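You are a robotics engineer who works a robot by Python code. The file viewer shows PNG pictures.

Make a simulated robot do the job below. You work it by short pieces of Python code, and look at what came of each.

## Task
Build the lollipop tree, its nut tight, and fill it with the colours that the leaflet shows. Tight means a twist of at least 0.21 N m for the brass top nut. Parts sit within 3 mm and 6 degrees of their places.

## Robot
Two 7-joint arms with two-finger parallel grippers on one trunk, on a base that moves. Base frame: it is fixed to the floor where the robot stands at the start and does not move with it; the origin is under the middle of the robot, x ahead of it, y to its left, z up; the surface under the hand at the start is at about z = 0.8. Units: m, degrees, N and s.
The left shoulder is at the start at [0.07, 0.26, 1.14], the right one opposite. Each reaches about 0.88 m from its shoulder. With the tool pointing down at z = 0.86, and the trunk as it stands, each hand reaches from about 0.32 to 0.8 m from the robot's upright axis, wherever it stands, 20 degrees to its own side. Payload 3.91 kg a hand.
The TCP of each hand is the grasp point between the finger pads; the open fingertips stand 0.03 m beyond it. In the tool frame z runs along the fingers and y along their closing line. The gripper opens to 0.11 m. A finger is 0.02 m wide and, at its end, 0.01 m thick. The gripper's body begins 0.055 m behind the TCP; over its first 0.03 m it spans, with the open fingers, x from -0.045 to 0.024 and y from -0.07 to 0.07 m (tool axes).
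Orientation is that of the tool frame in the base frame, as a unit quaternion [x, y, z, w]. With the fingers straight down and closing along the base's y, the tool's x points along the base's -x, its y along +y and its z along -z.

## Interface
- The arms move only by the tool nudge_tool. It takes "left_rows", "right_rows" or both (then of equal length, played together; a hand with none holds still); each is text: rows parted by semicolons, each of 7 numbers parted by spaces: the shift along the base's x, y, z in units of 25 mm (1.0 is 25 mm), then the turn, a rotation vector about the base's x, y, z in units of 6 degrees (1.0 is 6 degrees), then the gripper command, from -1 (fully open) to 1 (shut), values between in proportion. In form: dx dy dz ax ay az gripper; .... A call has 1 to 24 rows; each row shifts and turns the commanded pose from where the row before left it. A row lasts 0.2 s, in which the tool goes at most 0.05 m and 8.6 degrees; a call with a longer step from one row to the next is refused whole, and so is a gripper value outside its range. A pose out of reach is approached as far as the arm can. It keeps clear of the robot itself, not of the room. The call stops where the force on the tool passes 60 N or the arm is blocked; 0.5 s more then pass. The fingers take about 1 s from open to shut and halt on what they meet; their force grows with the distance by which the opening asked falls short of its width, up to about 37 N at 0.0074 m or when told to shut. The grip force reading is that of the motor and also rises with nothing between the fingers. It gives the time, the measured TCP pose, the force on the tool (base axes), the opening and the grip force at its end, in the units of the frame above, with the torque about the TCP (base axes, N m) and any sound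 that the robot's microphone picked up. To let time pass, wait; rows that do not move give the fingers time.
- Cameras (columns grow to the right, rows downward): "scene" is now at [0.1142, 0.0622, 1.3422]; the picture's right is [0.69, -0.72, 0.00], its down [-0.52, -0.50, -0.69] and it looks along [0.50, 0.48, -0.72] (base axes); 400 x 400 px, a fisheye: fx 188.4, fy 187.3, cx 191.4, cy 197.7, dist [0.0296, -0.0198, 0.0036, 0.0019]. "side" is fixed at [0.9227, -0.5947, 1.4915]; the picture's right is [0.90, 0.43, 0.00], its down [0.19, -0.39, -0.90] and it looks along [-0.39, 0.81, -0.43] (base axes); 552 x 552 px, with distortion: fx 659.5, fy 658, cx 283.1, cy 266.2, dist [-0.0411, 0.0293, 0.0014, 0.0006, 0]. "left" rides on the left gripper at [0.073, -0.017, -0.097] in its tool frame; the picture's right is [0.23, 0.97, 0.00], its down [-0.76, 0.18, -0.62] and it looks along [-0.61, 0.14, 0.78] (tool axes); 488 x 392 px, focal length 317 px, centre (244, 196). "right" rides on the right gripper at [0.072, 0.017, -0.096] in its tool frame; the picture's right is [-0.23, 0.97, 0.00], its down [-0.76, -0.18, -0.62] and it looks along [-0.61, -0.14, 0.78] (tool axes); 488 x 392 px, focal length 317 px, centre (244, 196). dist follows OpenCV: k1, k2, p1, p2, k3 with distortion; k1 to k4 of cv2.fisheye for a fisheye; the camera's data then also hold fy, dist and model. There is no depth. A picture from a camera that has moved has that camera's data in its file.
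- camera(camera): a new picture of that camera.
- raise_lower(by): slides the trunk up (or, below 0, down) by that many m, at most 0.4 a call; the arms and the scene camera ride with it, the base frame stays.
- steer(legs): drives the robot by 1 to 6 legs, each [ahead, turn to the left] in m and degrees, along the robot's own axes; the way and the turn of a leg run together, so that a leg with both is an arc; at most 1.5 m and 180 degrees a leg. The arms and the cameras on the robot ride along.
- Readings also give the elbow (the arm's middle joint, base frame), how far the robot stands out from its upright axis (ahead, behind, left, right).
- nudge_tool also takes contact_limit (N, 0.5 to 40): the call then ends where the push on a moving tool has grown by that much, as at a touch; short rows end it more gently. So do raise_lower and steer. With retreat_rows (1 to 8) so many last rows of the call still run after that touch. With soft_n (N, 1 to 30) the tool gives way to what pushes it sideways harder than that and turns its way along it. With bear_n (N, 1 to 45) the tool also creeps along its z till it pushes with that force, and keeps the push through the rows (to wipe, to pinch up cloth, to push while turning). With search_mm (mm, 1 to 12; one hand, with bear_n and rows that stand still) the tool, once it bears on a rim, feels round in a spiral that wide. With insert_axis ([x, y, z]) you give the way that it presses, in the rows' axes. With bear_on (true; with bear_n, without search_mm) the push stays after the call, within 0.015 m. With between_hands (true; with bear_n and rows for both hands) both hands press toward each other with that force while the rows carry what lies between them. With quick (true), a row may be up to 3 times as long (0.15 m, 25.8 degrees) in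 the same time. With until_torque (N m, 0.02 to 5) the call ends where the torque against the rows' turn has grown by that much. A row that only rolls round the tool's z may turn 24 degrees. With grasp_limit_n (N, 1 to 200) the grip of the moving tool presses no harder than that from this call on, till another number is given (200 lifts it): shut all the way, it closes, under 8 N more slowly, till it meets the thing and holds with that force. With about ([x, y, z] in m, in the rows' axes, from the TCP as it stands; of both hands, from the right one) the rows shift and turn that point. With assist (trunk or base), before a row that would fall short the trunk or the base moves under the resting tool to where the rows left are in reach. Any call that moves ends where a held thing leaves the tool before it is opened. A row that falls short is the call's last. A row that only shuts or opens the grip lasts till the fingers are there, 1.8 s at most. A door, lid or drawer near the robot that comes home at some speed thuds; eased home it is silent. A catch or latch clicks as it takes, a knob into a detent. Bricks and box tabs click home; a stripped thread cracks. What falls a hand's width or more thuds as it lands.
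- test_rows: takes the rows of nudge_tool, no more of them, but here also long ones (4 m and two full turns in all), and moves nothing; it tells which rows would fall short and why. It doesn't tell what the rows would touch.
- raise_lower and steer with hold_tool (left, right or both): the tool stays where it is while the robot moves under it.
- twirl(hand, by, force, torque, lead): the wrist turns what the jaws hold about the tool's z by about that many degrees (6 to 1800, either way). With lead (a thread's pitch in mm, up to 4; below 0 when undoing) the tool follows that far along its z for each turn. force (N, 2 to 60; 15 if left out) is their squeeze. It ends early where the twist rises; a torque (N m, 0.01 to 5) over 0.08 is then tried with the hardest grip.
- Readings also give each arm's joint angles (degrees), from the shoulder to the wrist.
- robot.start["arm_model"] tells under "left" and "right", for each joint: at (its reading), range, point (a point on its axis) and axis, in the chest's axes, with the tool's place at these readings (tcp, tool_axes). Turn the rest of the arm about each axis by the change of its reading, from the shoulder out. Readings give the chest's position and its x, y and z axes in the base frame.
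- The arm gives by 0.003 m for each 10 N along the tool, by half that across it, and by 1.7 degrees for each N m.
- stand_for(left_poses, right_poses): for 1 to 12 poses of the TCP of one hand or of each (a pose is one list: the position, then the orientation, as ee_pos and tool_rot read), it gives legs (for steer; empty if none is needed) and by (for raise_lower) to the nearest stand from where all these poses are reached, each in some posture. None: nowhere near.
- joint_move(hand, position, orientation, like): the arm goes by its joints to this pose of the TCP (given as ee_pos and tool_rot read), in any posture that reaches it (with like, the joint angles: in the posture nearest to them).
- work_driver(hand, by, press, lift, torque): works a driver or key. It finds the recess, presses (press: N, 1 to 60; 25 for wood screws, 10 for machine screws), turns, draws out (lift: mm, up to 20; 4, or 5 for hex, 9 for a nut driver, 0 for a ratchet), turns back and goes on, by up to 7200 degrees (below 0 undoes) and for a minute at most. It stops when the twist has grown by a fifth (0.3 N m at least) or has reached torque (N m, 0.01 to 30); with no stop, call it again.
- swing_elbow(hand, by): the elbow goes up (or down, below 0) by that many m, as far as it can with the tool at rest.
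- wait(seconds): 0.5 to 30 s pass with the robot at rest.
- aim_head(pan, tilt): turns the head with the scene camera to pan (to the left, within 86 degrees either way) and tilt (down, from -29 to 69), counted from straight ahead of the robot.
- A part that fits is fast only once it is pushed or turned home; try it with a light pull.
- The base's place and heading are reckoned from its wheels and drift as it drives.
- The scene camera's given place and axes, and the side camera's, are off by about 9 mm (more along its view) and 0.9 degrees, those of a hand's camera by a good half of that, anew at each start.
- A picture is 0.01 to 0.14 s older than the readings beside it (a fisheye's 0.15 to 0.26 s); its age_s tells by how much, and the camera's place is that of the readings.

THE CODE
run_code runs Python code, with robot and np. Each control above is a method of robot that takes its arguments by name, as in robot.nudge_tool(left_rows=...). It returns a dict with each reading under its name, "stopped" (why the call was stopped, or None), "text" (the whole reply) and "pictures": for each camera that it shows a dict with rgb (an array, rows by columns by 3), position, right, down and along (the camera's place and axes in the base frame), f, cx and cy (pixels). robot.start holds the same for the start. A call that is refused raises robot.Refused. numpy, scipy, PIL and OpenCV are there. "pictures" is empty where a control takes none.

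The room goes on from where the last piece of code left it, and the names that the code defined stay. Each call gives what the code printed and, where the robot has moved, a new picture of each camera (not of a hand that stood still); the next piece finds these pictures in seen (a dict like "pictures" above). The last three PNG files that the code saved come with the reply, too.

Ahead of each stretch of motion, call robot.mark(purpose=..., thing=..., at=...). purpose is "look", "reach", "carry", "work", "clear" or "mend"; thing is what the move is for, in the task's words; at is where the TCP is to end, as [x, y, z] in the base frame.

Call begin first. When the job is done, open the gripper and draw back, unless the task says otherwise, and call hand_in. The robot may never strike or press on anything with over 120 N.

Request:
begin()

```text
The code runs in /workdir/runs/start0.
clock: 0.0
left_ee_pos: [0.3703, 0.5127, 1.0812]
left_tool_rot: [0.0, 1.0, -0.001, 0.0]
left_contact_force: [-0.8, -0.7, -1.0]
left_ft_torque: [0.02, 0.02, -0.02]
left_grip_width: 0.11
left_finger_force: 0.1
left_joint angles: [-6.5, 127.6, 10.3, 114.6, -74.1, 34.4, 125.3]
left_elbow: [0.1264, 0.555, 1.3693]
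right_ee_pos: [0.3162, 0.0104, 1.1498]
right_tool_rot: [0.0, 1.0, 0.0, -0.001]
right_contact_force: [0.8, 0.1, -1.2]
right_ft_torque: [-0.01, 0.01, -0.03]
right_grip_width: 0.1101
right_finger_force: 0.1
right_joint angles: [131.0, 0.8, -76.1, 113.0, -83.6, 42.7, -150.1]
right_elbow: [0.3487, -0.2342, 1.3946]
trunk travel left (down, up): [-0.65, 0.29]
robot x, y, heading: [-0.0011, 0.002, 0.0]
stands out: [0.434, 0.284, 0.639, 0.323]
chest position: [0.0007, 0.0001, 1.14]
chest axes: [[1.0, 0.0, -0.0001], [0.0, 1.0, -0.0002], [0.0001, 0.0002, 1.0]]
head pan, tilt: [44.0, 46.4]
at 0 s; pictures: scene, right, left, side
```

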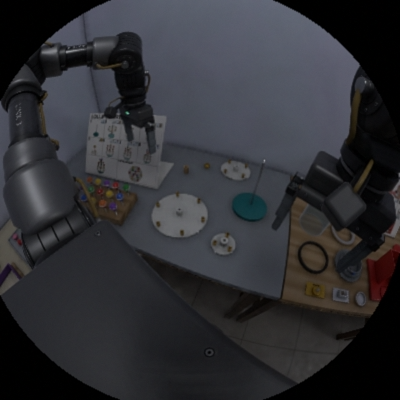

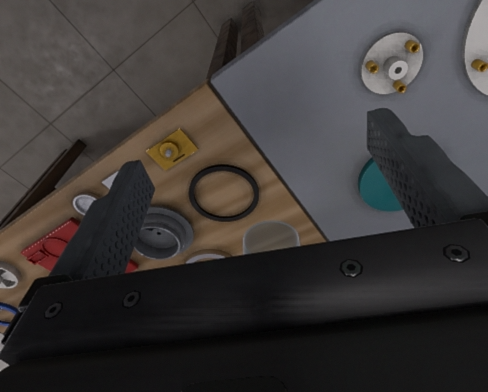

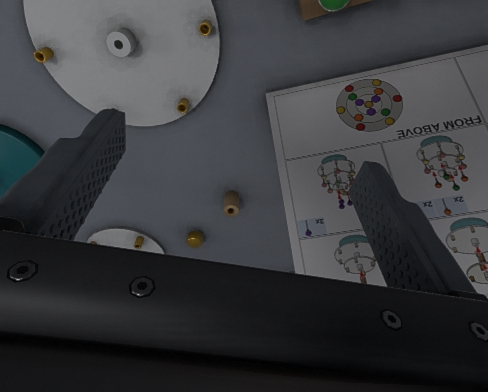

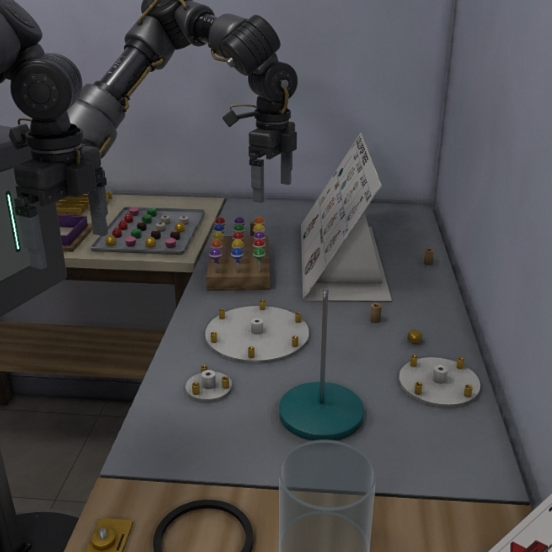

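```python
import numpy as np, cv2, os
from PIL import Image
print(os.getcwd())
S=robot.start
print(S.keys())
for k,p in S['pictures'].items():
    print(k,{a:b for a,b in p.items() if a!='rgb'}, p['rgb'].shape)
print(S['arm_model'])
def save(p,name,crop=None,sc=2,g=1.0):
    im=p['rgb'] if isinstance(p,dict) else p
    if crop: im=im[crop[1]:crop[3],crop[0]:crop[2]]
    im=cv2.resize(np.ascontiguousarray(im),None,fx=sc,fy=sc,interpolation=cv2.INTER_CUBIC)
    im=np.clip(im.astype(float)*g,0,255).astype(np.uint8)
    Image.fromarray(im).save(name)
P0=S['pictures']
save(P0['scene'],'a.png',(50,90,320,300),4,1.5)
save(P0['left'],'b.png',(250,30,488,310),4,2)
save(P0['side'],'c.png',(170,120,500,460),3,1.4)
```

```text
/workdir/runs/start0
dict_keys(['stopped', 'text', 'clock', 'left_ee_pos', 'left_tool_rot', 'left_contact_force', 'left_ft_torque', 'left_grip_width', 'left_finger_force', 'left_joint angles', 'left_elbow', 'right_ee_pos', 'right_tool_rot', 'right_contact_force', 'right_ft_torque', 'right_grip_width', 'right_finger_force', 'right_joint angles', 'right_elbow', 'trunk travel left (down, up)', 'robot x, y, heading', 'stands out', 'chest position', 'chest axes', 'head pan, tilt', 'pictures', 'arm_model'])
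scene {'position': array([0.1142, 0.0622, 1.3422]), 'right': array([ 6.95e-01, -7.19e-01,  1.00e-04]), 'down': array([-0.5204, -0.5032, -0.6899]), 'along': array([ 0.4961,  0.4795, -0.7239]), 'f': 188.4, 'cx': 191.4, 'cy': 197.7, 'fy': 187.3, 'dist': array([ 0.0296, -0.0198,  0.0036,  0.0019]), 'model': 'fisheye', 'age_s': 0.23} (400, 400, 3)
right {'position': array([0.2438, 0.0271, 1.2439]), 'right': array([0.2277, 0.9738, 0.001 ]), 'down': array([ 0.761 , -0.1786,  0.6236]), 'along': array([ 0.6074, -0.1412, -0.7817]), 'f': 316.9, 'cx': 244.0, 'cy': 196.0, 'age_s': 0.085} (392, 488, 3)
left {'position': array([0.2958, 0.4961, 1.1797]), 'right': array([-2.268e-01,  9.740e-01, -7.000e-04]), 'down': array([0.7613, 0.1778, 0.6235]), 'along': array([ 0.6074,  0.1409, -0.7818]), 'f': 316.9, 'cx': 244.0, 'cy': 196.0, 'age_s': 0.086} (392, 488, 3)
side {'position': array([ 0.9227, -0.5947,  1.4915]), 'right': array([0.9007, 0.4345, 0.    ]), 'down': array([ 0.1883, -0.3903, -0.9012]), 'along': array([-0.3916,  0.8117, -0.4334]), 'f': 659.5, 'cx': 283.1, 'cy': 266.2, 'fy': 658.0, 'dist': array([-0.0411,  0.0293,  0.0014,  0.0006,  0.    ]), 'model': 'radial', 'age_s': 0.068} (552, 552, 3)
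{'left': {'at': [-6.46, 127.63, 10.29, 114.63, -74.1, 34.36, 125.29], 'range': [[-66.0, 170.0], [-23.0, 147.0], [-147.0, 147.0], [2.0, 144.0], [-84.0, 84.0], [-115.0, 115.0], [-172.0, 172.0]], 'point': [[0.0699, 0.1875, 0.0001], [0.0699, 0.2599, 0.0001], [0.0777, 0.3498, 0.069], [0.1266, 0.5561, 0.2307], [0.3444, 0.4774, 0.1958], [0.3697, 0.5131, 0.1318], [0.3697, 0.5131, 0.0768]], 'axis': [[0.0, -1.0, -0.0002], [0.9937, 0.0, -0.1124], [-0.0686, -0.7919, -0.6068], [0.0899, 0.6009, -0.7943], [-0.4765, -0.6743, -0.5641], [-0.8165, 0.5774, -0.0005], [-0.0002, 0.0006, 1.0]], 'slides': [False, False, False, False, False, False, False], 'tcp': [0.3697, 0.513, -0.0582], 'tool_axes': [[-1.0, -0.0004, -0.0002], [-0.0004, 1.0, -0.0006], [0.0002, -0.0006, -1.0]]}, 'right': {'at': [131.01, 0.77, -76.08, 112.98, -83.65, 42.71, -150.08], 'range': [[-66.0, 170.0], [-23.0, 147.0], [-147.0, 147.0], [2.0, 144.0], [-84.0, 84.0], [-115.0, 115.0], [-172.0, 172.0]], 'point': [[0.0699, -0.1881, 0.0], [0.0699, -0.2604, 0.0], [0.1555, -0.2619, 0.0745], [0.3507, -0.2354, 0.2542], [0.2705, -0.0155, 0.2565], [0.3161, 0.0108, 0.1995], [0.3161, 0.0108, 0.1445]], 'axis': [[0.0, -1.0, -0.0002], [0.6563, 0.0002, -0.7545], [0.7544, -0.0135, 0.6563], [-0.6395, -0.2407, 0.7302], [0.6367, 0.3664, 0.6785], [-0.499, 0.8666, 0.0002], [0.0001, 0.0003, -1.0]], 'slides': [False, False, False, False, False, False, False], 'tcp': [0.3161, 0.0108, 0.0095], 'tool_axes': [[-1.0, -0.0001, -0.0001], [-0.0001, 1.0, 0.0003], [0.0001, 0.0003, -1.0]]}}
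at 0 s; pictures: a.png, b.png, c.png
```

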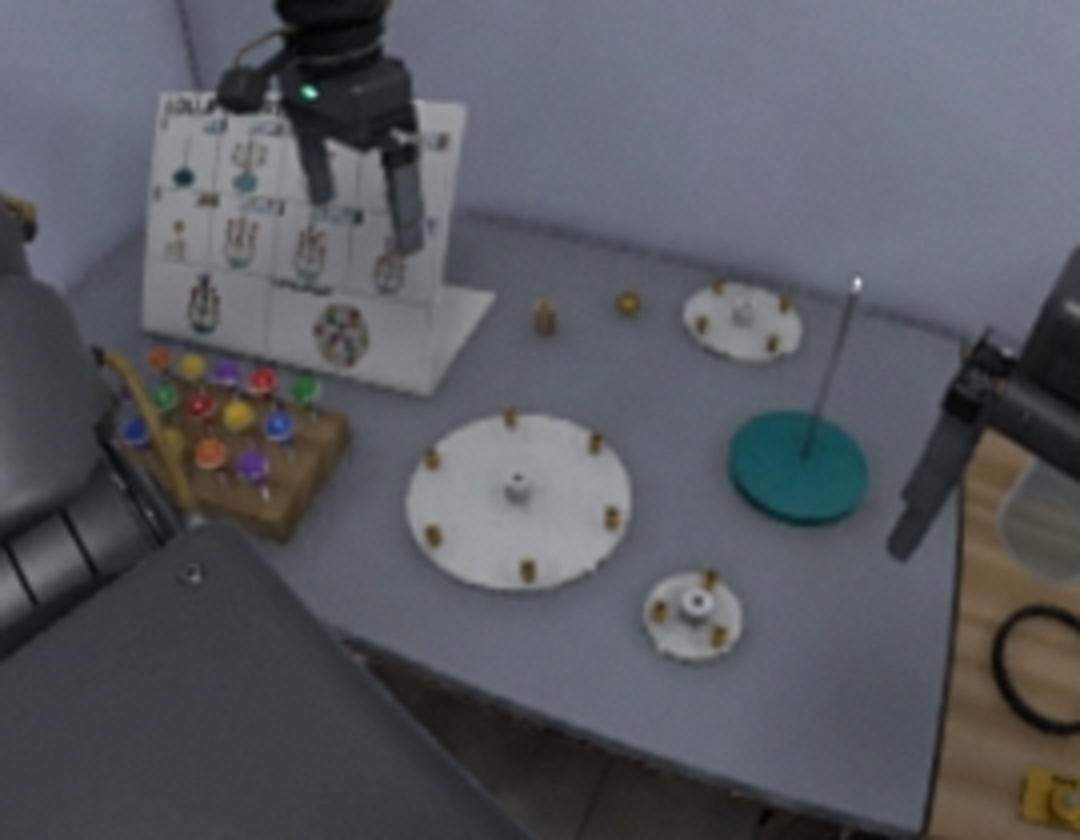

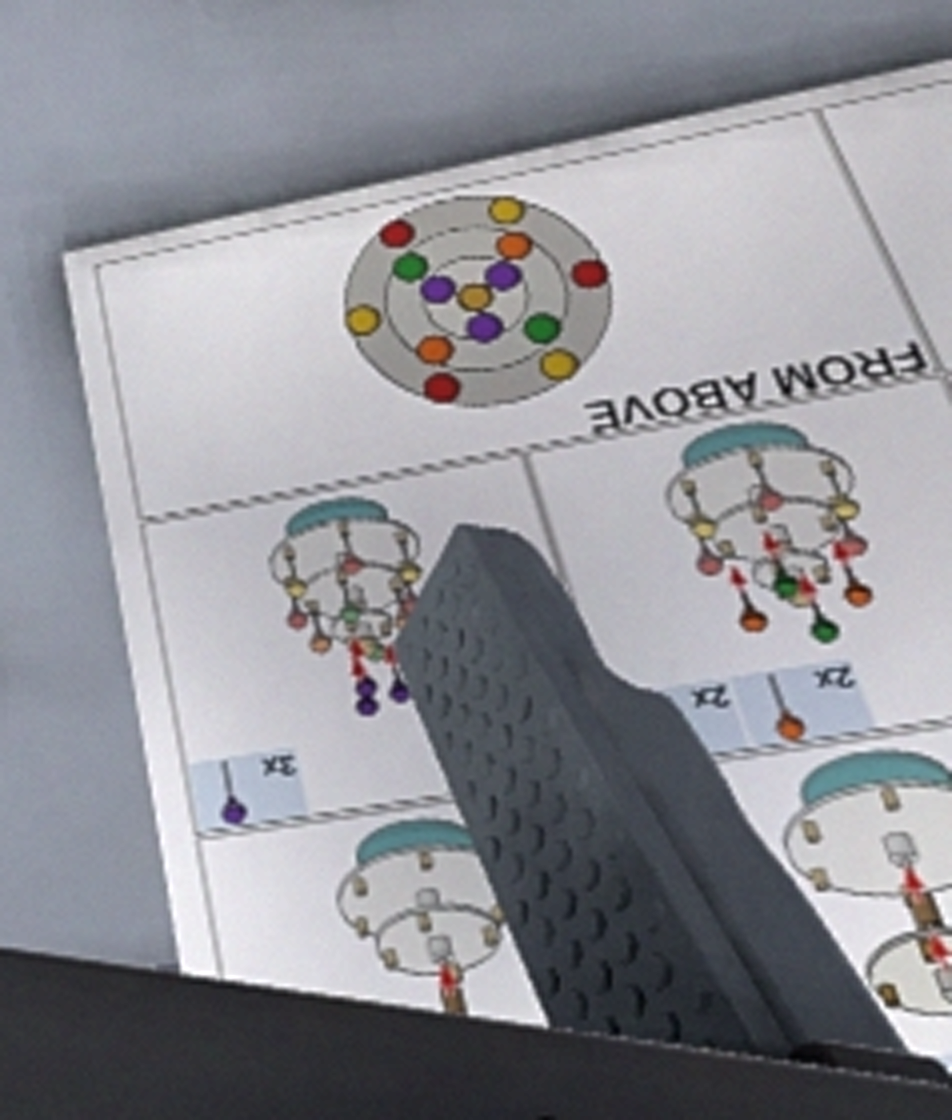

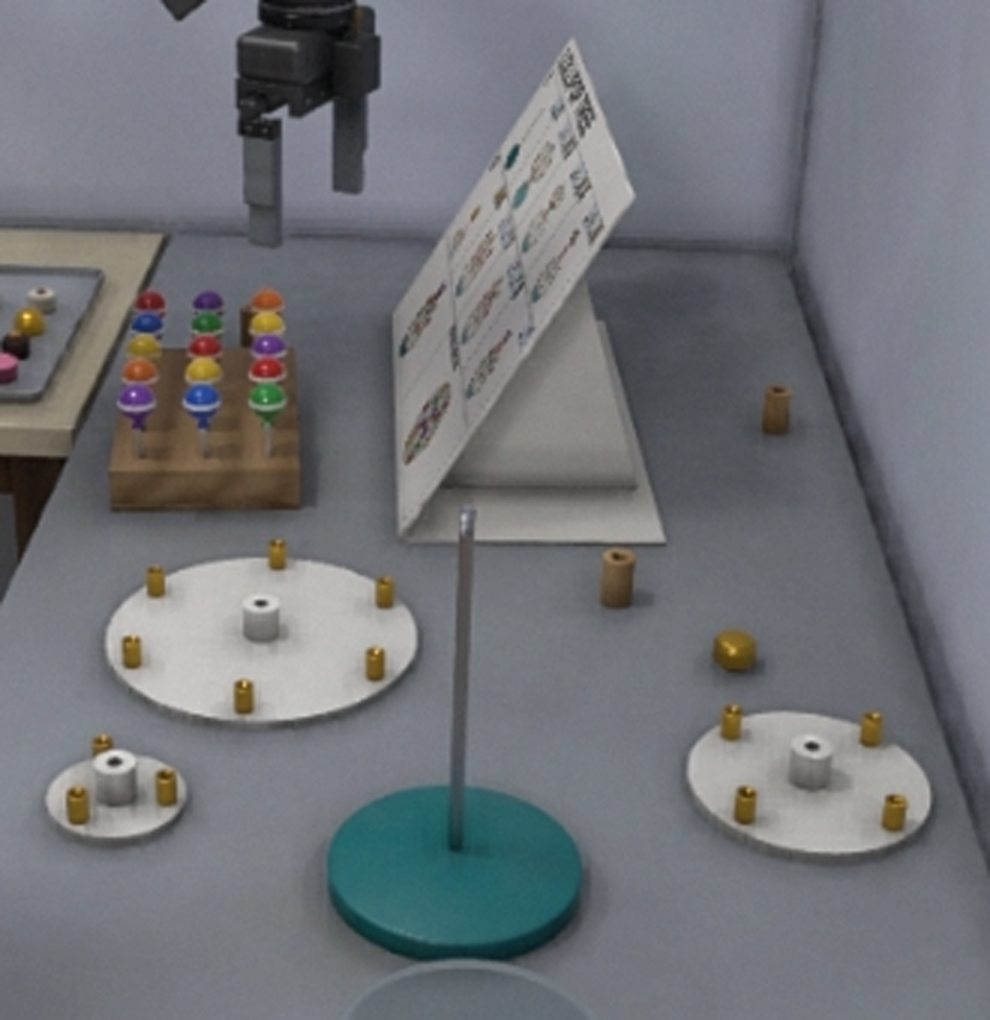

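```python
from scipy.spatial.transform import Rotation as Rot
from scipy.optimize import least_squares
np.set_printoptions(precision=4,suppress=True,linewidth=160)
def KK(p): return np.array([[p['f'],0,p['cx']],[0,p.get('fy',p['f']),p['cy']],[0,0,1.]])
def RR(p):
    R=np.array([p['right'],p['down'],p['along']],float)
    u,s,vt=np.linalg.svd(R); return u@vt
def ray(p,uv):
    uv=np.array(uv,float).reshape(-1,1,2)
    if p.get('model')=='fisheye': n=cv2.fisheye.undistortPoints(uv,KK(p),np.array(p['dist'],float))
    elif 'dist' in p: n=cv2.undistortPoints(uv,KK(p),np.array(p['dist'],float))
    else: n=cv2.undistortPoints(uv,KK(p),None)
    n=n.reshape(-1,2); d=np.c_[n,np.ones(len(n))]@RR(p)
    d/=np.linalg.norm(d,axis=1)[:,None]
    return d if len(d)>1 else d[0]
def proj(p,X):
    X=np.array(X,float); sh=X.shape; X=X.reshape(-1,3)
    c=(X-p['position'])@RR(p).T
    if p.get('model')=='fisheye':
        r=np.hypot(c[:,0],c[:,1]); th=np.arctan2(r,c[:,2]); k=p['dist']
        td=th*(1+k[0]*th**2+k[1]*th**4+k[2]*th**6+k[3]*th**8)
        n=c[:,:2]*(td/np.maximum(r,1e-9))[:,None]
    else:
        n=c[:,:2]/c[:,2:]
        if 'dist' in p:
            k1,k2,p1,p2,k3=p['dist']; x,y=n.T; r2=x*x+y*y; f=1+k1*r2+k2*r2**2+k3*r2**3
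            n=np.c_[x*f+2*p1*x*y+p2*(r2+2*x*x), y*f+p1*(r2+2*y*y)+2*p2*x*y]
    uv=n*[p['f'],p.get('fy',p['f'])]+[p['cx'],p['cy']]
    return uv.reshape(sh[:-1]+(2,))
def onz(p,uv,z):
    d=ray(p,uv); o=np.array(p['position'])
    if d.ndim==1: return o+d*(z-o[2])/d[2]
    return o+d*((z-o[2])/d[:,2])[:,None]
def tri(obs):
    A=np.zeros((3,3));b=np.zeros(3)
    for p,uv in obs:
        d=ray(p,uv);M=np.eye(3)-np.outer(d,d);A+=M;b+=M@p['position']
    X=np.linalg.solve(A,b)
    return X,[np.round(proj(p,X)-uv,1) for p,uv in obs]
def sa(x,y): return (50+(x+.5)/4-.5,90+(y+.5)/4-.5)
def sc(x,y): return (170+(x+.5)/3-.5,120+(y+.5)/3-.5)
sce,sid,lf,rt=P0['scene'],P0['side'],P0['left'],P0['right']
T={'bighub':[(sce,sa(517,479)),(sid,sc(261,604)),(lf,(118.5,44.5))],
'smallhub':[(sce,sa(697,601)),(sid,sc(115,762)),(rt,(398,70))],
'midhub':[(sce,sa(745,306)),(sid,sc(812,746))],
'rodtop':[(sce,sa(857,283)),(sid,sc(468,512))],
'rodbot':[(sce,sa(806,456)),(sid,sc(456,848))],
'sp1':[(sce,sa(544,306)),(sid,sc(619,556)),(lf,(231.5,210.5))],
'nut':[(sce,sa(627,303)),(sid,sc(735,650)),(lf,(195,238.5))],
'green':[(sce,sa(305,389)),(sid,sc(267,400))],
'purple':[(sce,sa(251,465)),(sid,sc(136,402))],
'leafBR':[(sce,sa(430,394)),(sid,sc(401,539)),(lf,(266,93))],
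'leafTR':[(sce,sa(465,104)),(sid,sc(635,198))],
'leafTL':[(sce,sa(161,93)),(sid,sc(573,38))],
'leafBL':[(sce,sa(141,329)),(sid,sc(393,320))],
}
for k,v in T.items(): print(k,*tri(v))
print('sp2',onz(sid,sc(775,430),0.8),'sp3',onz(sid,sc(250,345),0.8))
for uv in [(100,478),(530,500),(226,198),(436,205)]: print(onz(sid,uv,0.8))
```

```text
bighub [0.3944 0.3902 0.8356] [array([ 0.9, -0.8]), array([ 2. , -0.1]), array([-0.9, -8.3])]
smallhub [0.4028 0.1914 0.8378] [array([2.2, 0.3]), array([0.9, 0.3]), array([ 4.7, -5. ])]
midhub [0.753  0.3939 0.8294] [array([0. , 0.2]), array([ 0.3, -0.5])]
rodtop [0.599  0.2219 1.0287] [array([-0.1, -0.4]), array([-0.4,  0.7])]
rodbot [0.6012 0.2185 0.8264] [array([0.1, 0.3]), array([ 0.5, -0.6])]
sp1 [0.5831 0.5462 0.841 ] [array([ 0.8, -0.2]), array([ 0.4, -1. ]), array([ 1.1, -2.8])]
nut [0.6777 0.5043 0.8159] [array([ 0.8, -0.1]), array([ 0.5, -1.5]), array([ 1. , -2.5])]
green [0.2983 0.5756 0.8868] [array([0., 0.]), array([ 0. , -0.1])]
purple [0.213  0.5303 0.8864] [array([-0. , -0.1]), array([-0.1,  0.1])]
leafBR [0.4203 0.5519 0.8122] [array([ 0.5, -0.1]), array([ 1. , -0.7]), array([ 0.5, -3.3])]
leafTR [0.5531 0.6247 1.0665] [array([0. , 0.2]), array([ 0.1, -0.4])]
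leafTL [0.3724 1.0069 1.0674] [array([-0., -0.]), array([-0. ,  0.1])]
leafBL [0.2333 0.9461 0.8027] [array([0., 0.]), array([ 0. , -0.1])]
sp2 [0.6094 0.8712 0.8   ] sp3 [0.1398 0.8419 0.8   ]
[ 0.3673 -0.0567  0.8   ]
[0.9367 0.1702 0.8   ]
[-0.0727  1.0627  0.8   ]
[0.527  1.2844 0.8   ]
at 0 s; pictures: none, as the robot has not moved
```

```python
def cam(name,n=1):
    ps=[robot.camera(camera=name)['pictures'][name] for i in range(n)]
    p=dict(ps[-1]); p['rgb']=np.mean([q['rgb'].astype(float) for q in ps],0)
    return p
A0={k:cam(k,8) for k in ['scene','side','left','right']}
def rect(p,O,ex,ey,W,H,res):
    xs=np.arange(0,W,res);ys=np.arange(0,H,res)
    X=O+xs[None,:,None]*ex+ys[:,None,None]*ey
    uv=proj(p,X).astype(np.float32)
    return cv2.remap(p['rgb'].astype(np.float32),uv[...,0],uv[...,1],cv2.INTER_CUBIC)
TL=np.array([0.3724,1.0069,1.0674]);TR=np.array([0.5531,0.6247,1.0665]);BR=np.array([0.4203,0.5519,0.8122])
ex=(TR-TL)/np.linalg.norm(TR-TL);ey=(BR-TR)/np.linalg.norm(BR-TR)
for k,g in [('scene',1.7),('side',1.6),('left',2)]:
    save(rect(A0[k],TL-0.01*ex-0.01*ey,ex,ey,0.45,0.33,0.0004),k+'.png',sc=1,g=g)
print(robot.wait.__doc__)
```

```text
None
at 0 s; pictures: scene.png, side.png, left.png
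```

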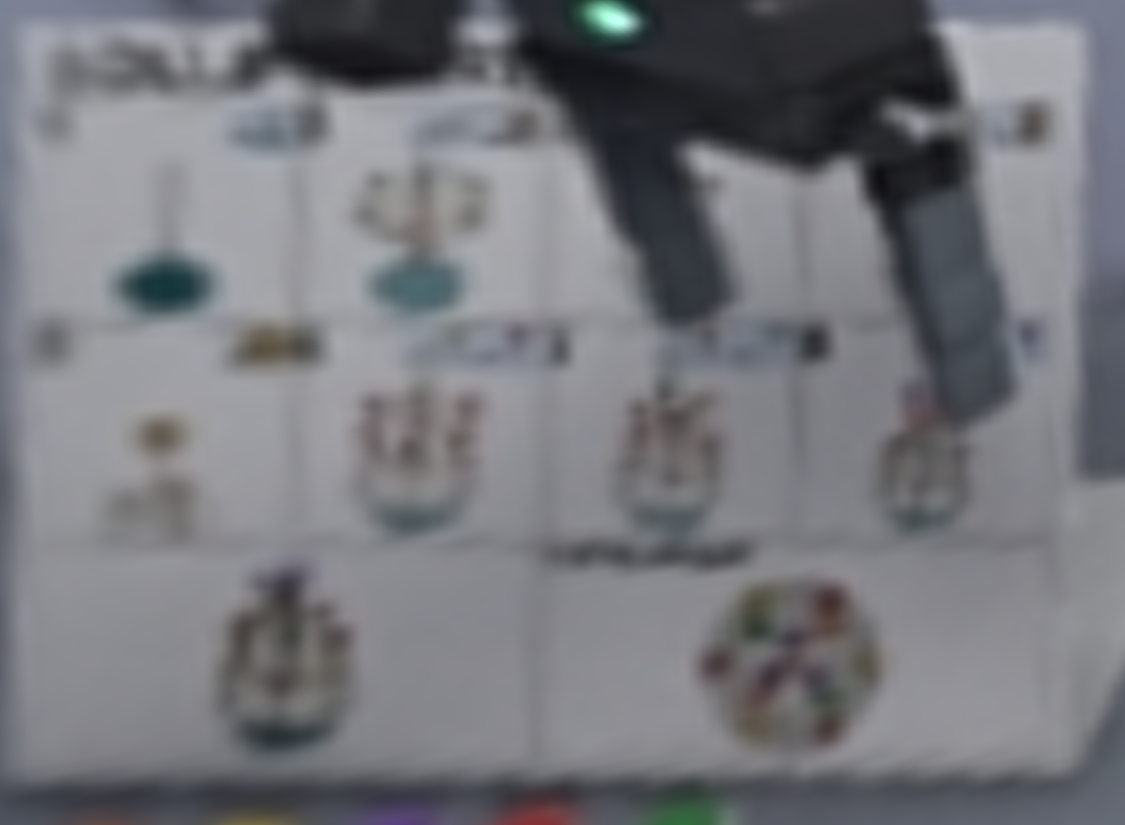

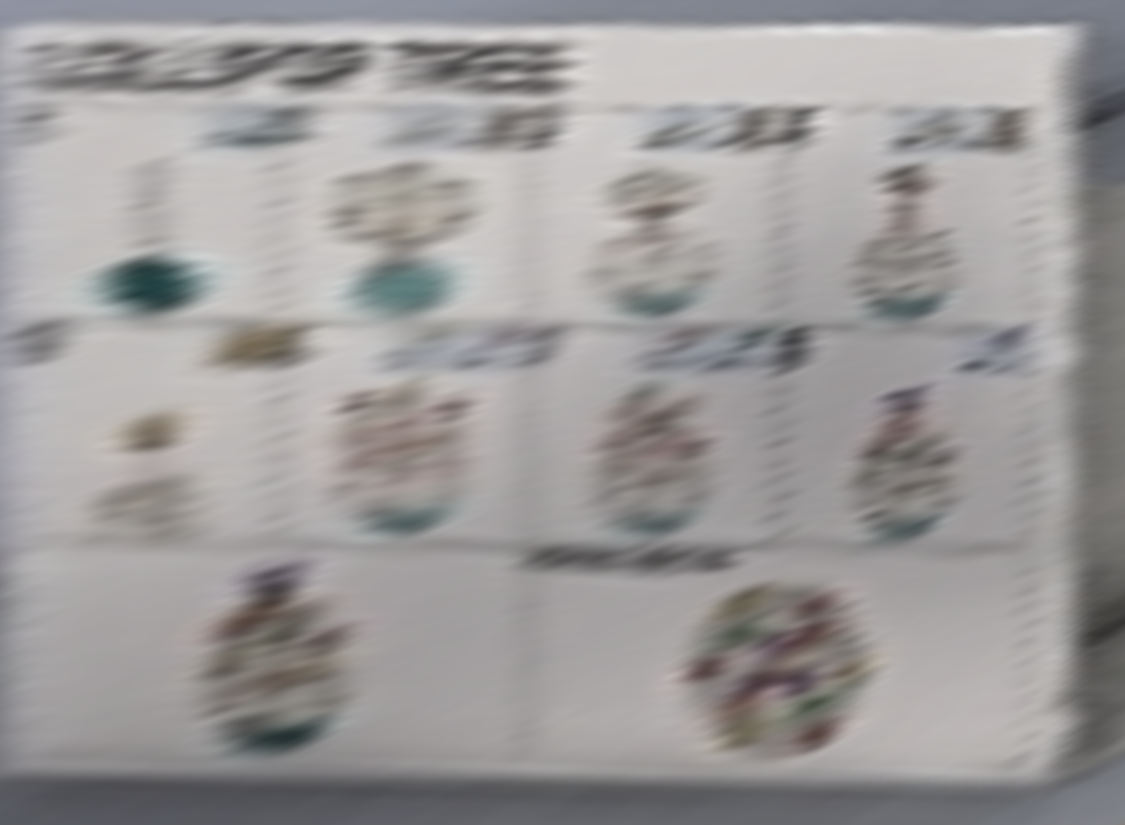

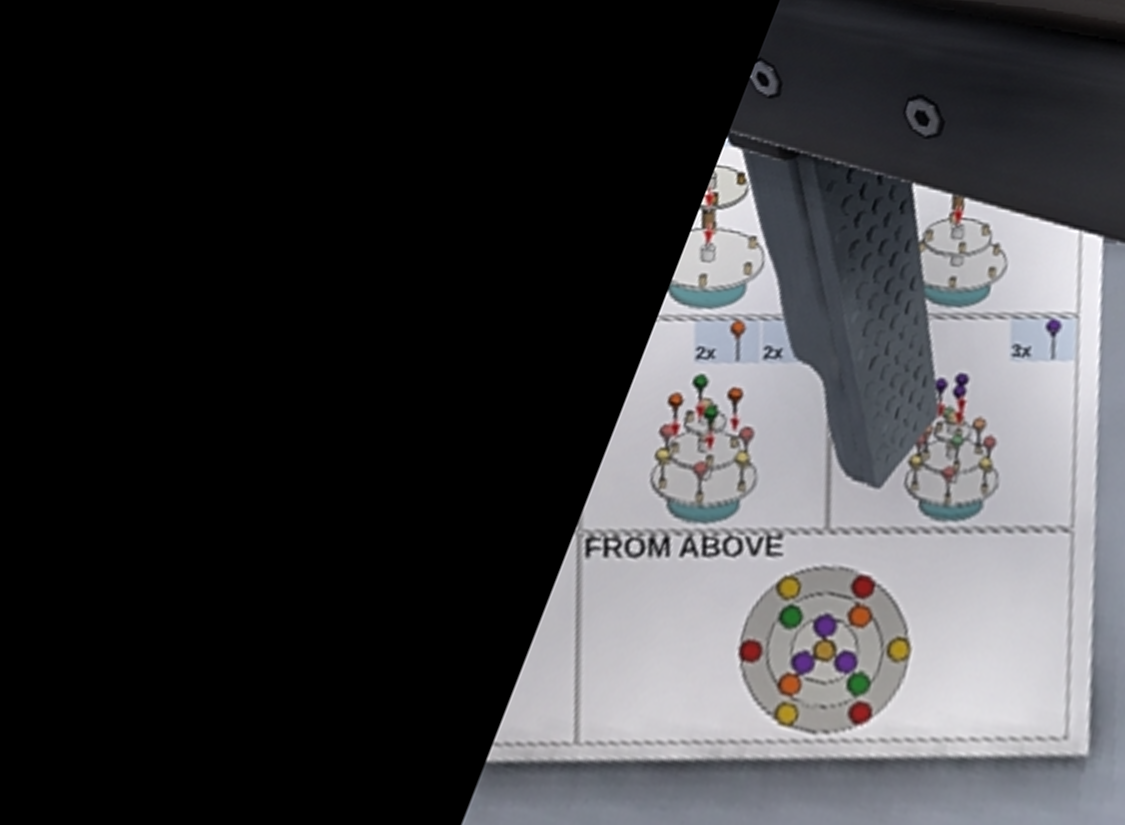

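```python
AM=S['arm_model']
def fk(hand,q,full=False):
    m=AM[hand];R=np.eye(3);t=np.zeros(3);pts=[];axs=[]
    for i in range(7):
        p=np.array(m['point'][i]);a=np.array(m['axis'][i]);a=a/np.linalg.norm(a)
        pts.append(R@p+t);axs.append(R@a)
        Ri=Rot.from_rotvec(a*np.radians(q[i]-m['at'][i])).as_matrix()
        t=t+R@(p-Ri@p);R=R@Ri
    pos=R@np.array(m['tcp'])+t; Rt=R@np.array(m['tool_axes']).T
    return (pos,Rt,np.array(pts),np.array(axs)) if full else (pos,Rt)
for q in ([0,0,0,0,0,0,0],[0,0,0,90,0,0,0],[0,0,0,20,0,0,0]):
    o=fk('left',q,True);print(o[0],'\n',o[1],'\n',o[2],'\n',o[3])
th=np.radians(21);U=np.array([np.cos(th),np.sin(th),0]);V=np.array([-np.sin(th),np.cos(th),0]);Z=np.array([0,0,1.])
def uv_(X): X=np.array(X);return np.array([X@U,X@V,X[2]])
for n,px,z in [('sidetab front r',(193,256),.8),('sidetab front l',(66,253),.8),('sidetab back r',(225,197),.8),('sp2',sc(775,430),.805),('foot R',sc(664,541),.805),('foot far',sc(604,322),.805),('supp',sc(635,487),.808),('base',(45,514),0.3),('block FR',sc(298,507),.805),('block FL',sc(113,506),.805)]:
    print(n,uv_(onz(sid,px,z)))
def Rtool(yaw,tilt,flip=False):
    # fingers point toward heading yaw, tilted from straight down by tilt; camera on the near/low side unless flip
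    R0=np.diag([-1.,1,-1])
    R=Rot.from_euler('z',yaw,degrees=True).as_matrix()@Rot.from_euler('y',-tilt,degrees=True).as_matrix()@R0
    return R@np.diag([-1.,-1,1]) if flip else R
def Q(R): return Rot.from_matrix(R).as_quat()
print(robot.stand_for(left_poses=[list(map(float,[0.607,0.862,0.85,*Q(Rtool(21,0))]))])['text'])
save(A0['side'],'c.png',(0,0,330,552),2.5,1.7)
save(A0['side'],'a.png',(190,200,470,350),5,1.5)
save(A0['scene'],'b.png',None,2.7,1.7)
```

```text
[ 0.0699  0.2601 -0.8779] 
 [[-1.      0.0001  0.0002]
 [ 0.0001  1.      0.0002]
 [-0.0002  0.0002 -1.    ]] 
 [[ 0.0699  0.1875  0.0001]
 [ 0.0699  0.2599  0.0001]
 [ 0.0699  0.2599 -0.1134]
 [ 0.1009  0.26   -0.3783]
 [ 0.0699  0.2601 -0.6104]
 [ 0.0699  0.2601 -0.6879]
 [ 0.0699  0.2601 -0.7429]] 
 [[ 0.     -1.     -0.0002]
 [ 1.     -0.      0.0001]
 [-0.0001 -0.0001  1.    ]
 [-0.0001 -1.     -0.0002]
 [ 1.     -0.0001  0.0002]
 [-0.0001 -1.     -0.0001]
 [-0.0002 -0.0002  1.    ]]
[ 0.6005  0.26   -0.4093] 
 [[ 0.0002  0.0001  1.    ]
 [ 0.0002  1.     -0.0001]
 [-1.      0.0002  0.0002]] 
 [[ 0.0699  0.1875  0.0001]
 [ 0.0699  0.2599  0.0001]
 [ 0.0699  0.2599 -0.1134]
 [ 0.1009  0.26   -0.3783]
 [ 0.333   0.26   -0.4093]
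 [ 0.4105  0.26   -0.4093]
 [ 0.4655  0.26   -0.4093]] 
 [[ 0.     -1.     -0.0002]
 [ 1.     -0.      0.0001]
 [-0.0001 -0.0001  1.    ]
 [-0.0001 -1.     -0.0002]
 [-0.0002 -0.0002  1.    ]
 [-0.0001 -1.     -0.0002]
 [-1.      0.0001 -0.0002]]
[ 0.2426  0.2601 -0.8584] 
 [[-0.9396  0.0001  0.3422]
 [ 0.0002  1.      0.0001]
 [-0.3422  0.0002 -0.9396]] 
 [[ 0.0699  0.1875  0.0001]
 [ 0.0699  0.2599  0.0001]
 [ 0.0699  0.2599 -0.1134]
 [ 0.1009  0.26   -0.3783]
 [ 0.1512  0.2601 -0.607 ]
 [ 0.1777  0.2601 -0.6799]
 [ 0.1965  0.2601 -0.7316]] 
 [[ 0.     -1.     -0.0002]
 [ 1.     -0.      0.0001]
 [-0.0001 -0.0001  1.    ]
 [-0.0001 -1.     -0.0002]
 [ 0.9396 -0.0001  0.3422]
 [-0.0001 -1.     -0.0002]
 [-0.3422 -0.0001  0.9396]]
sidetab front r [0.2995 0.5874 0.8   ]
sidetab front l [-0.0265  0.5793  0.8   ]
sidetab back r [0.3084 1.027  0.8   ]
sp2 [0.8795 0.5842 0.805 ]
foot R [0.7776 0.3872 0.805 ]
foot far [0.7497 0.8049 0.805 ]
supp [0.7605 0.4663 0.808 ]
base [-0.0035  0.1961  0.3   ]
block FR [0.5081 0.4181 0.805 ]
block FL [0.3699 0.4082 0.805 ]
legs: [[0.0, 56.3], [0.2704, 0.0], [0.0, -56.3]]
by: 0.0
at 0 s; pictures: scene, side, c.png, a.png, b.png
```

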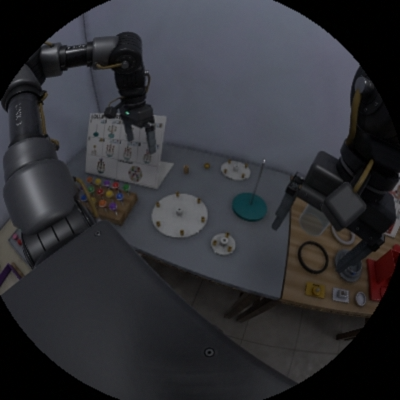

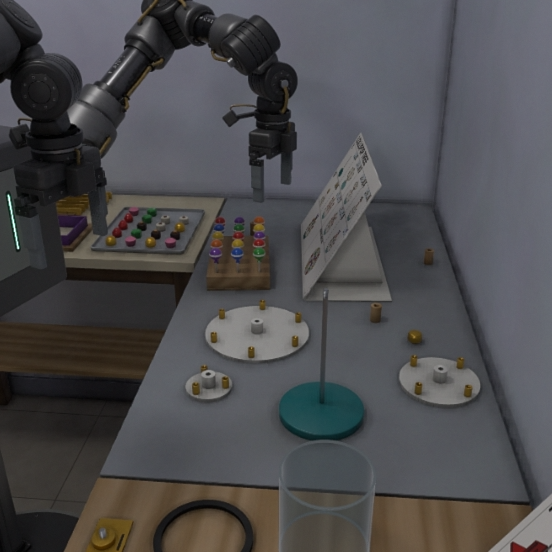

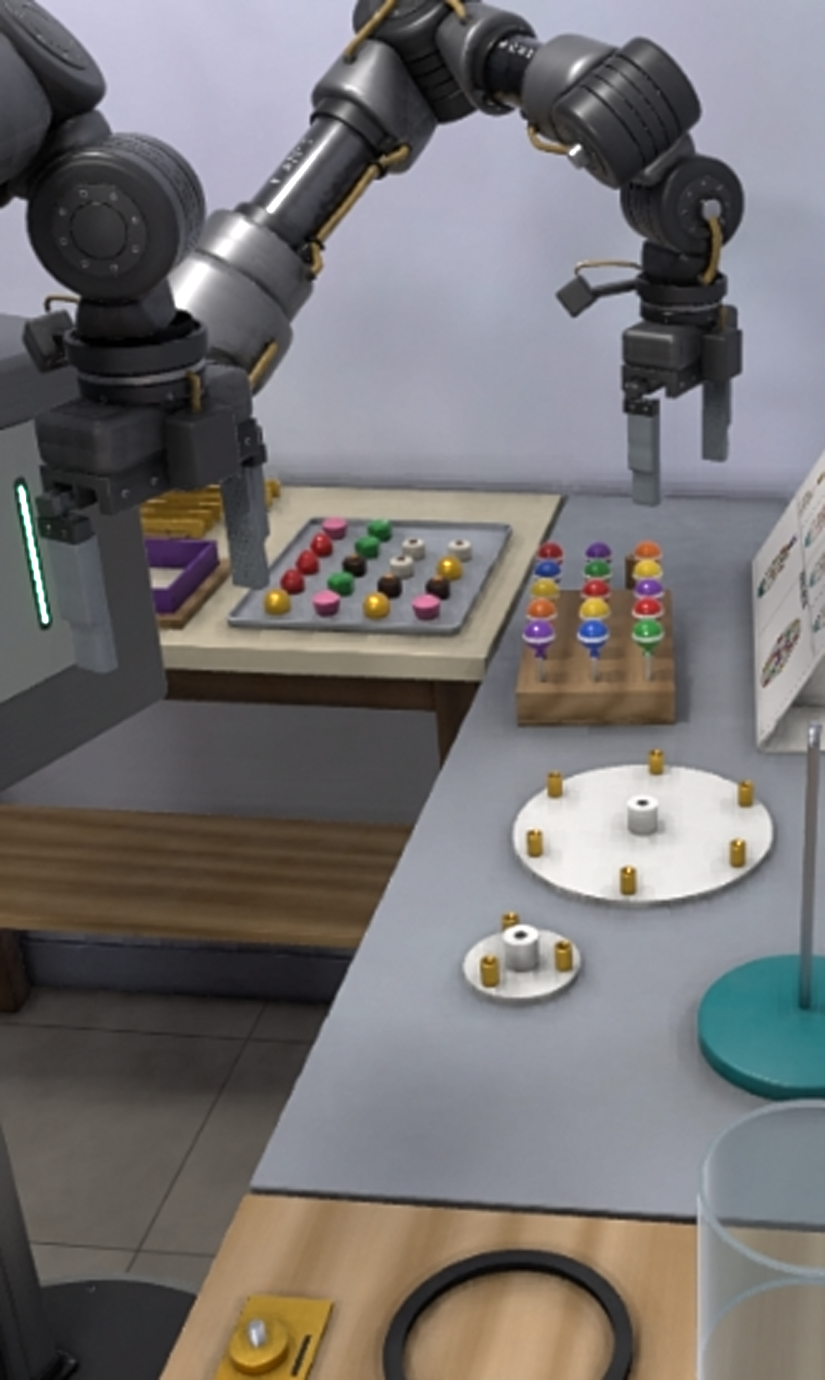

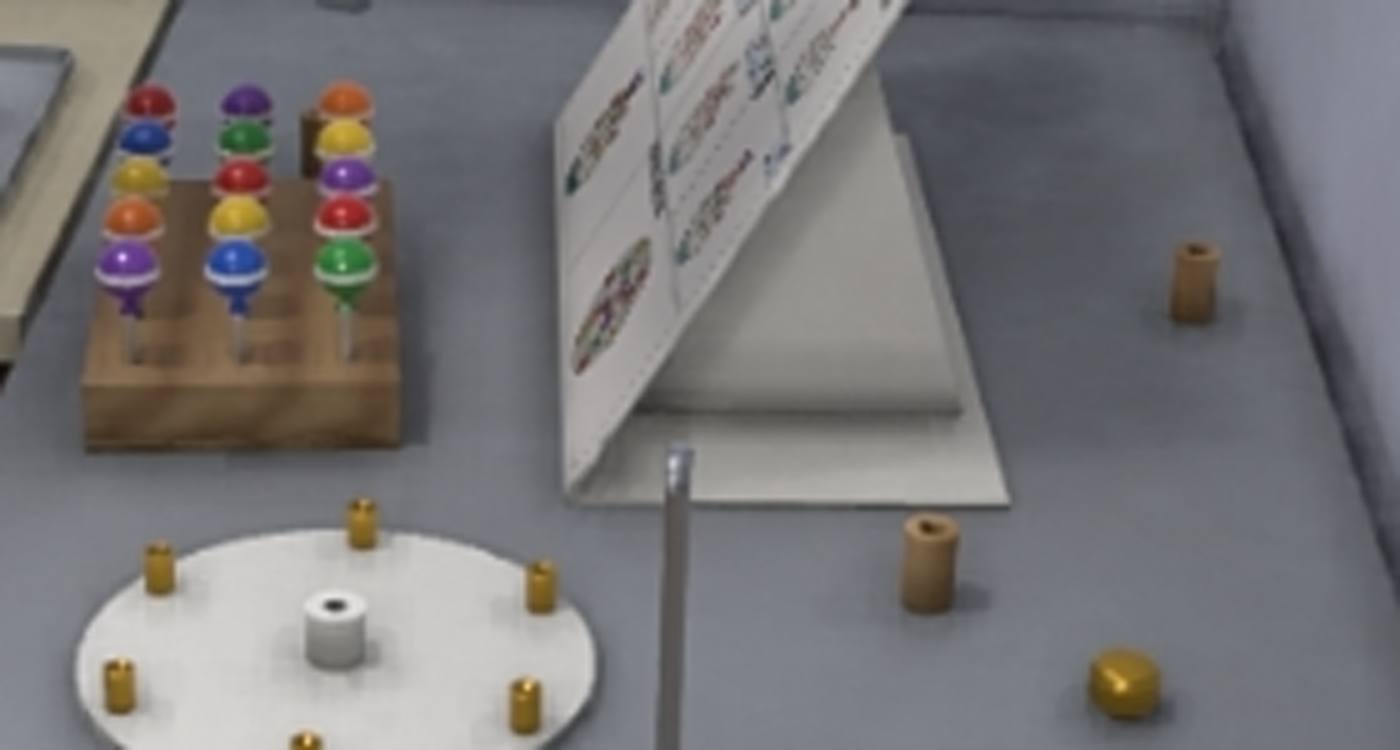

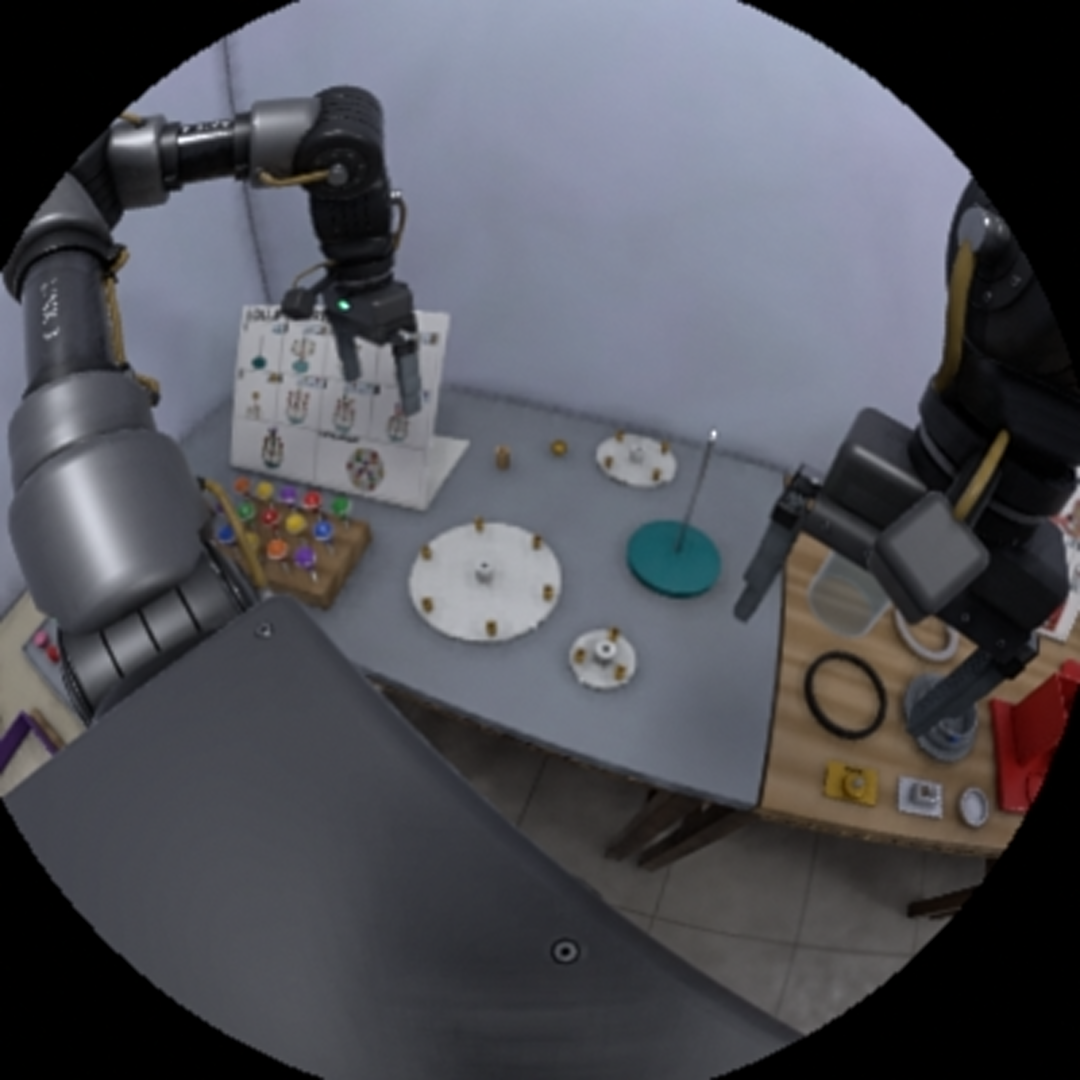

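```python
def pose(r,h): return np.array(r[h+'_ee_pos']),Rot.from_quat(r[h+'_tool_rot']).as_matrix()
r0=robot.camera(camera='left'); print(r0['text']); print([k for k in r0])
for h in ['left','right']:
    t,R=pose(S,h)
    for p in (P0[h],A0[h]): print(h,R.T@(p['position']-t),(RR(p)@R).ravel())
def show(p,name,crop=None,sc=3,g=1.5,lines=(),pts=(),grid=0,gam=1.0):
    im=p['rgb'].astype(np.float32)
    if crop is None: crop=(0,0,im.shape[1],im.shape[0])
    crop=[int(c) for c in crop]
    M=np.array([[sc,0,-(crop[0]-.5)*sc-.5],[0,sc,-(crop[1]-.5)*sc-.5]],float)
    im=cv2.warpAffine(im,M,(int((crop[2]-crop[0])*sc),int((crop[3]-crop[1])*sc)),flags=cv2.INTER_CUBIC)
    im=np.ascontiguousarray((np.clip(im*g/255,0,1)**gam*255).astype(np.uint8))
    f=lambda uv:(np.array(uv).reshape(-1,2)@M[:,:2].T+M[:,2])
    for L in lines:
        cv2.polylines(im,[np.round(f(L)*16).astype(np.int32)],False,(255,0,255),1,cv2.LINE_AA,4)
    for q in pts:
        for a in f(q): cv2.circle(im,tuple(np.round(a*16).astype(int).tolist()),24,(0,255,0),-1,cv2.LINE_AA,4)
    if grid:
        for x in range(-(-crop[0]//grid)*grid,crop[2],grid):
            X=int(round(f((x,0))[0,0]));cv2.line(im,(X,0),(X,8),(255,255,0),1);cv2.putText(im,str(x),(X+2,20),0,0.4,(255,255,0),1)
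        for y in range(-(-crop[1]//grid)*grid,crop[3],grid):
            Y=int(round(f((0,y))[0,1]));cv2.line(im,(0,Y),(8,Y),(255,255,0),1);cv2.putText(im,str(y),(10,Y+4),0,0.4,(255,255,0),1)
    if name: Image.fromarray(im).save(name)
    return im
def fingerlines(p,t,R,w):
    return [proj(p,t+np.array([[-.01,s*w/2,-.04],[-.01,s*w/2,.03],[.01,s*w/2,.03],[.01,s*w/2,-.04]])@R.T) for s in(-1,1)]
for h,n in [('left','a.png'),('right','b.png')]:
    t,R=pose(S,h); show(A0[h],n,(0,80,488,320),3,2.5,fingerlines(A0[h],t,R,0.11),grid=20)
L=[]
for h in ['left','right']:
    t,R=pose(S,h);L+=fingerlines(A0['side'],t,R,0.11)
    L.append(proj(A0['side'],t+np.array([[-.045,-.07,-.055],[.024,-.07,-.055],[.024,.07,-.055],[-.045,.07,-.055],[-.045,-.07,-.055]])@R.T))
    L.append(proj(A0['side'],[A0[h]['position'],A0[h]['position']+0.02*A0[h]['along']]))
show(A0['side'],'c.png',(0,50,320,280),4.5,2,L,grid=20)
```

```text
taken
['stopped', 'text', 'taken', 'pictures']
left [ 0.0745 -0.0168 -0.0985] [ 0.2268  0.9739 -0.0012 -0.7613  0.1765 -0.6239 -0.6074  0.1424  0.7815]
left [ 0.0745 -0.0168 -0.0985] [ 0.2268  0.9739 -0.0012 -0.7613  0.1765 -0.6239 -0.6074  0.1424  0.7815]
right [ 0.0726  0.0167 -0.094 ] [-0.2277  0.9737 -0.0015 -0.7598 -0.1786 -0.6251 -0.609  -0.1412  0.7805]
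right [ 0.0726  0.0167 -0.094 ] [-0.2277  0.9737 -0.0015 -0.7598 -0.1786 -0.6251 -0.609  -0.1412  0.7805]
at 0 s; pictures: a.png, b.png, c.png
```

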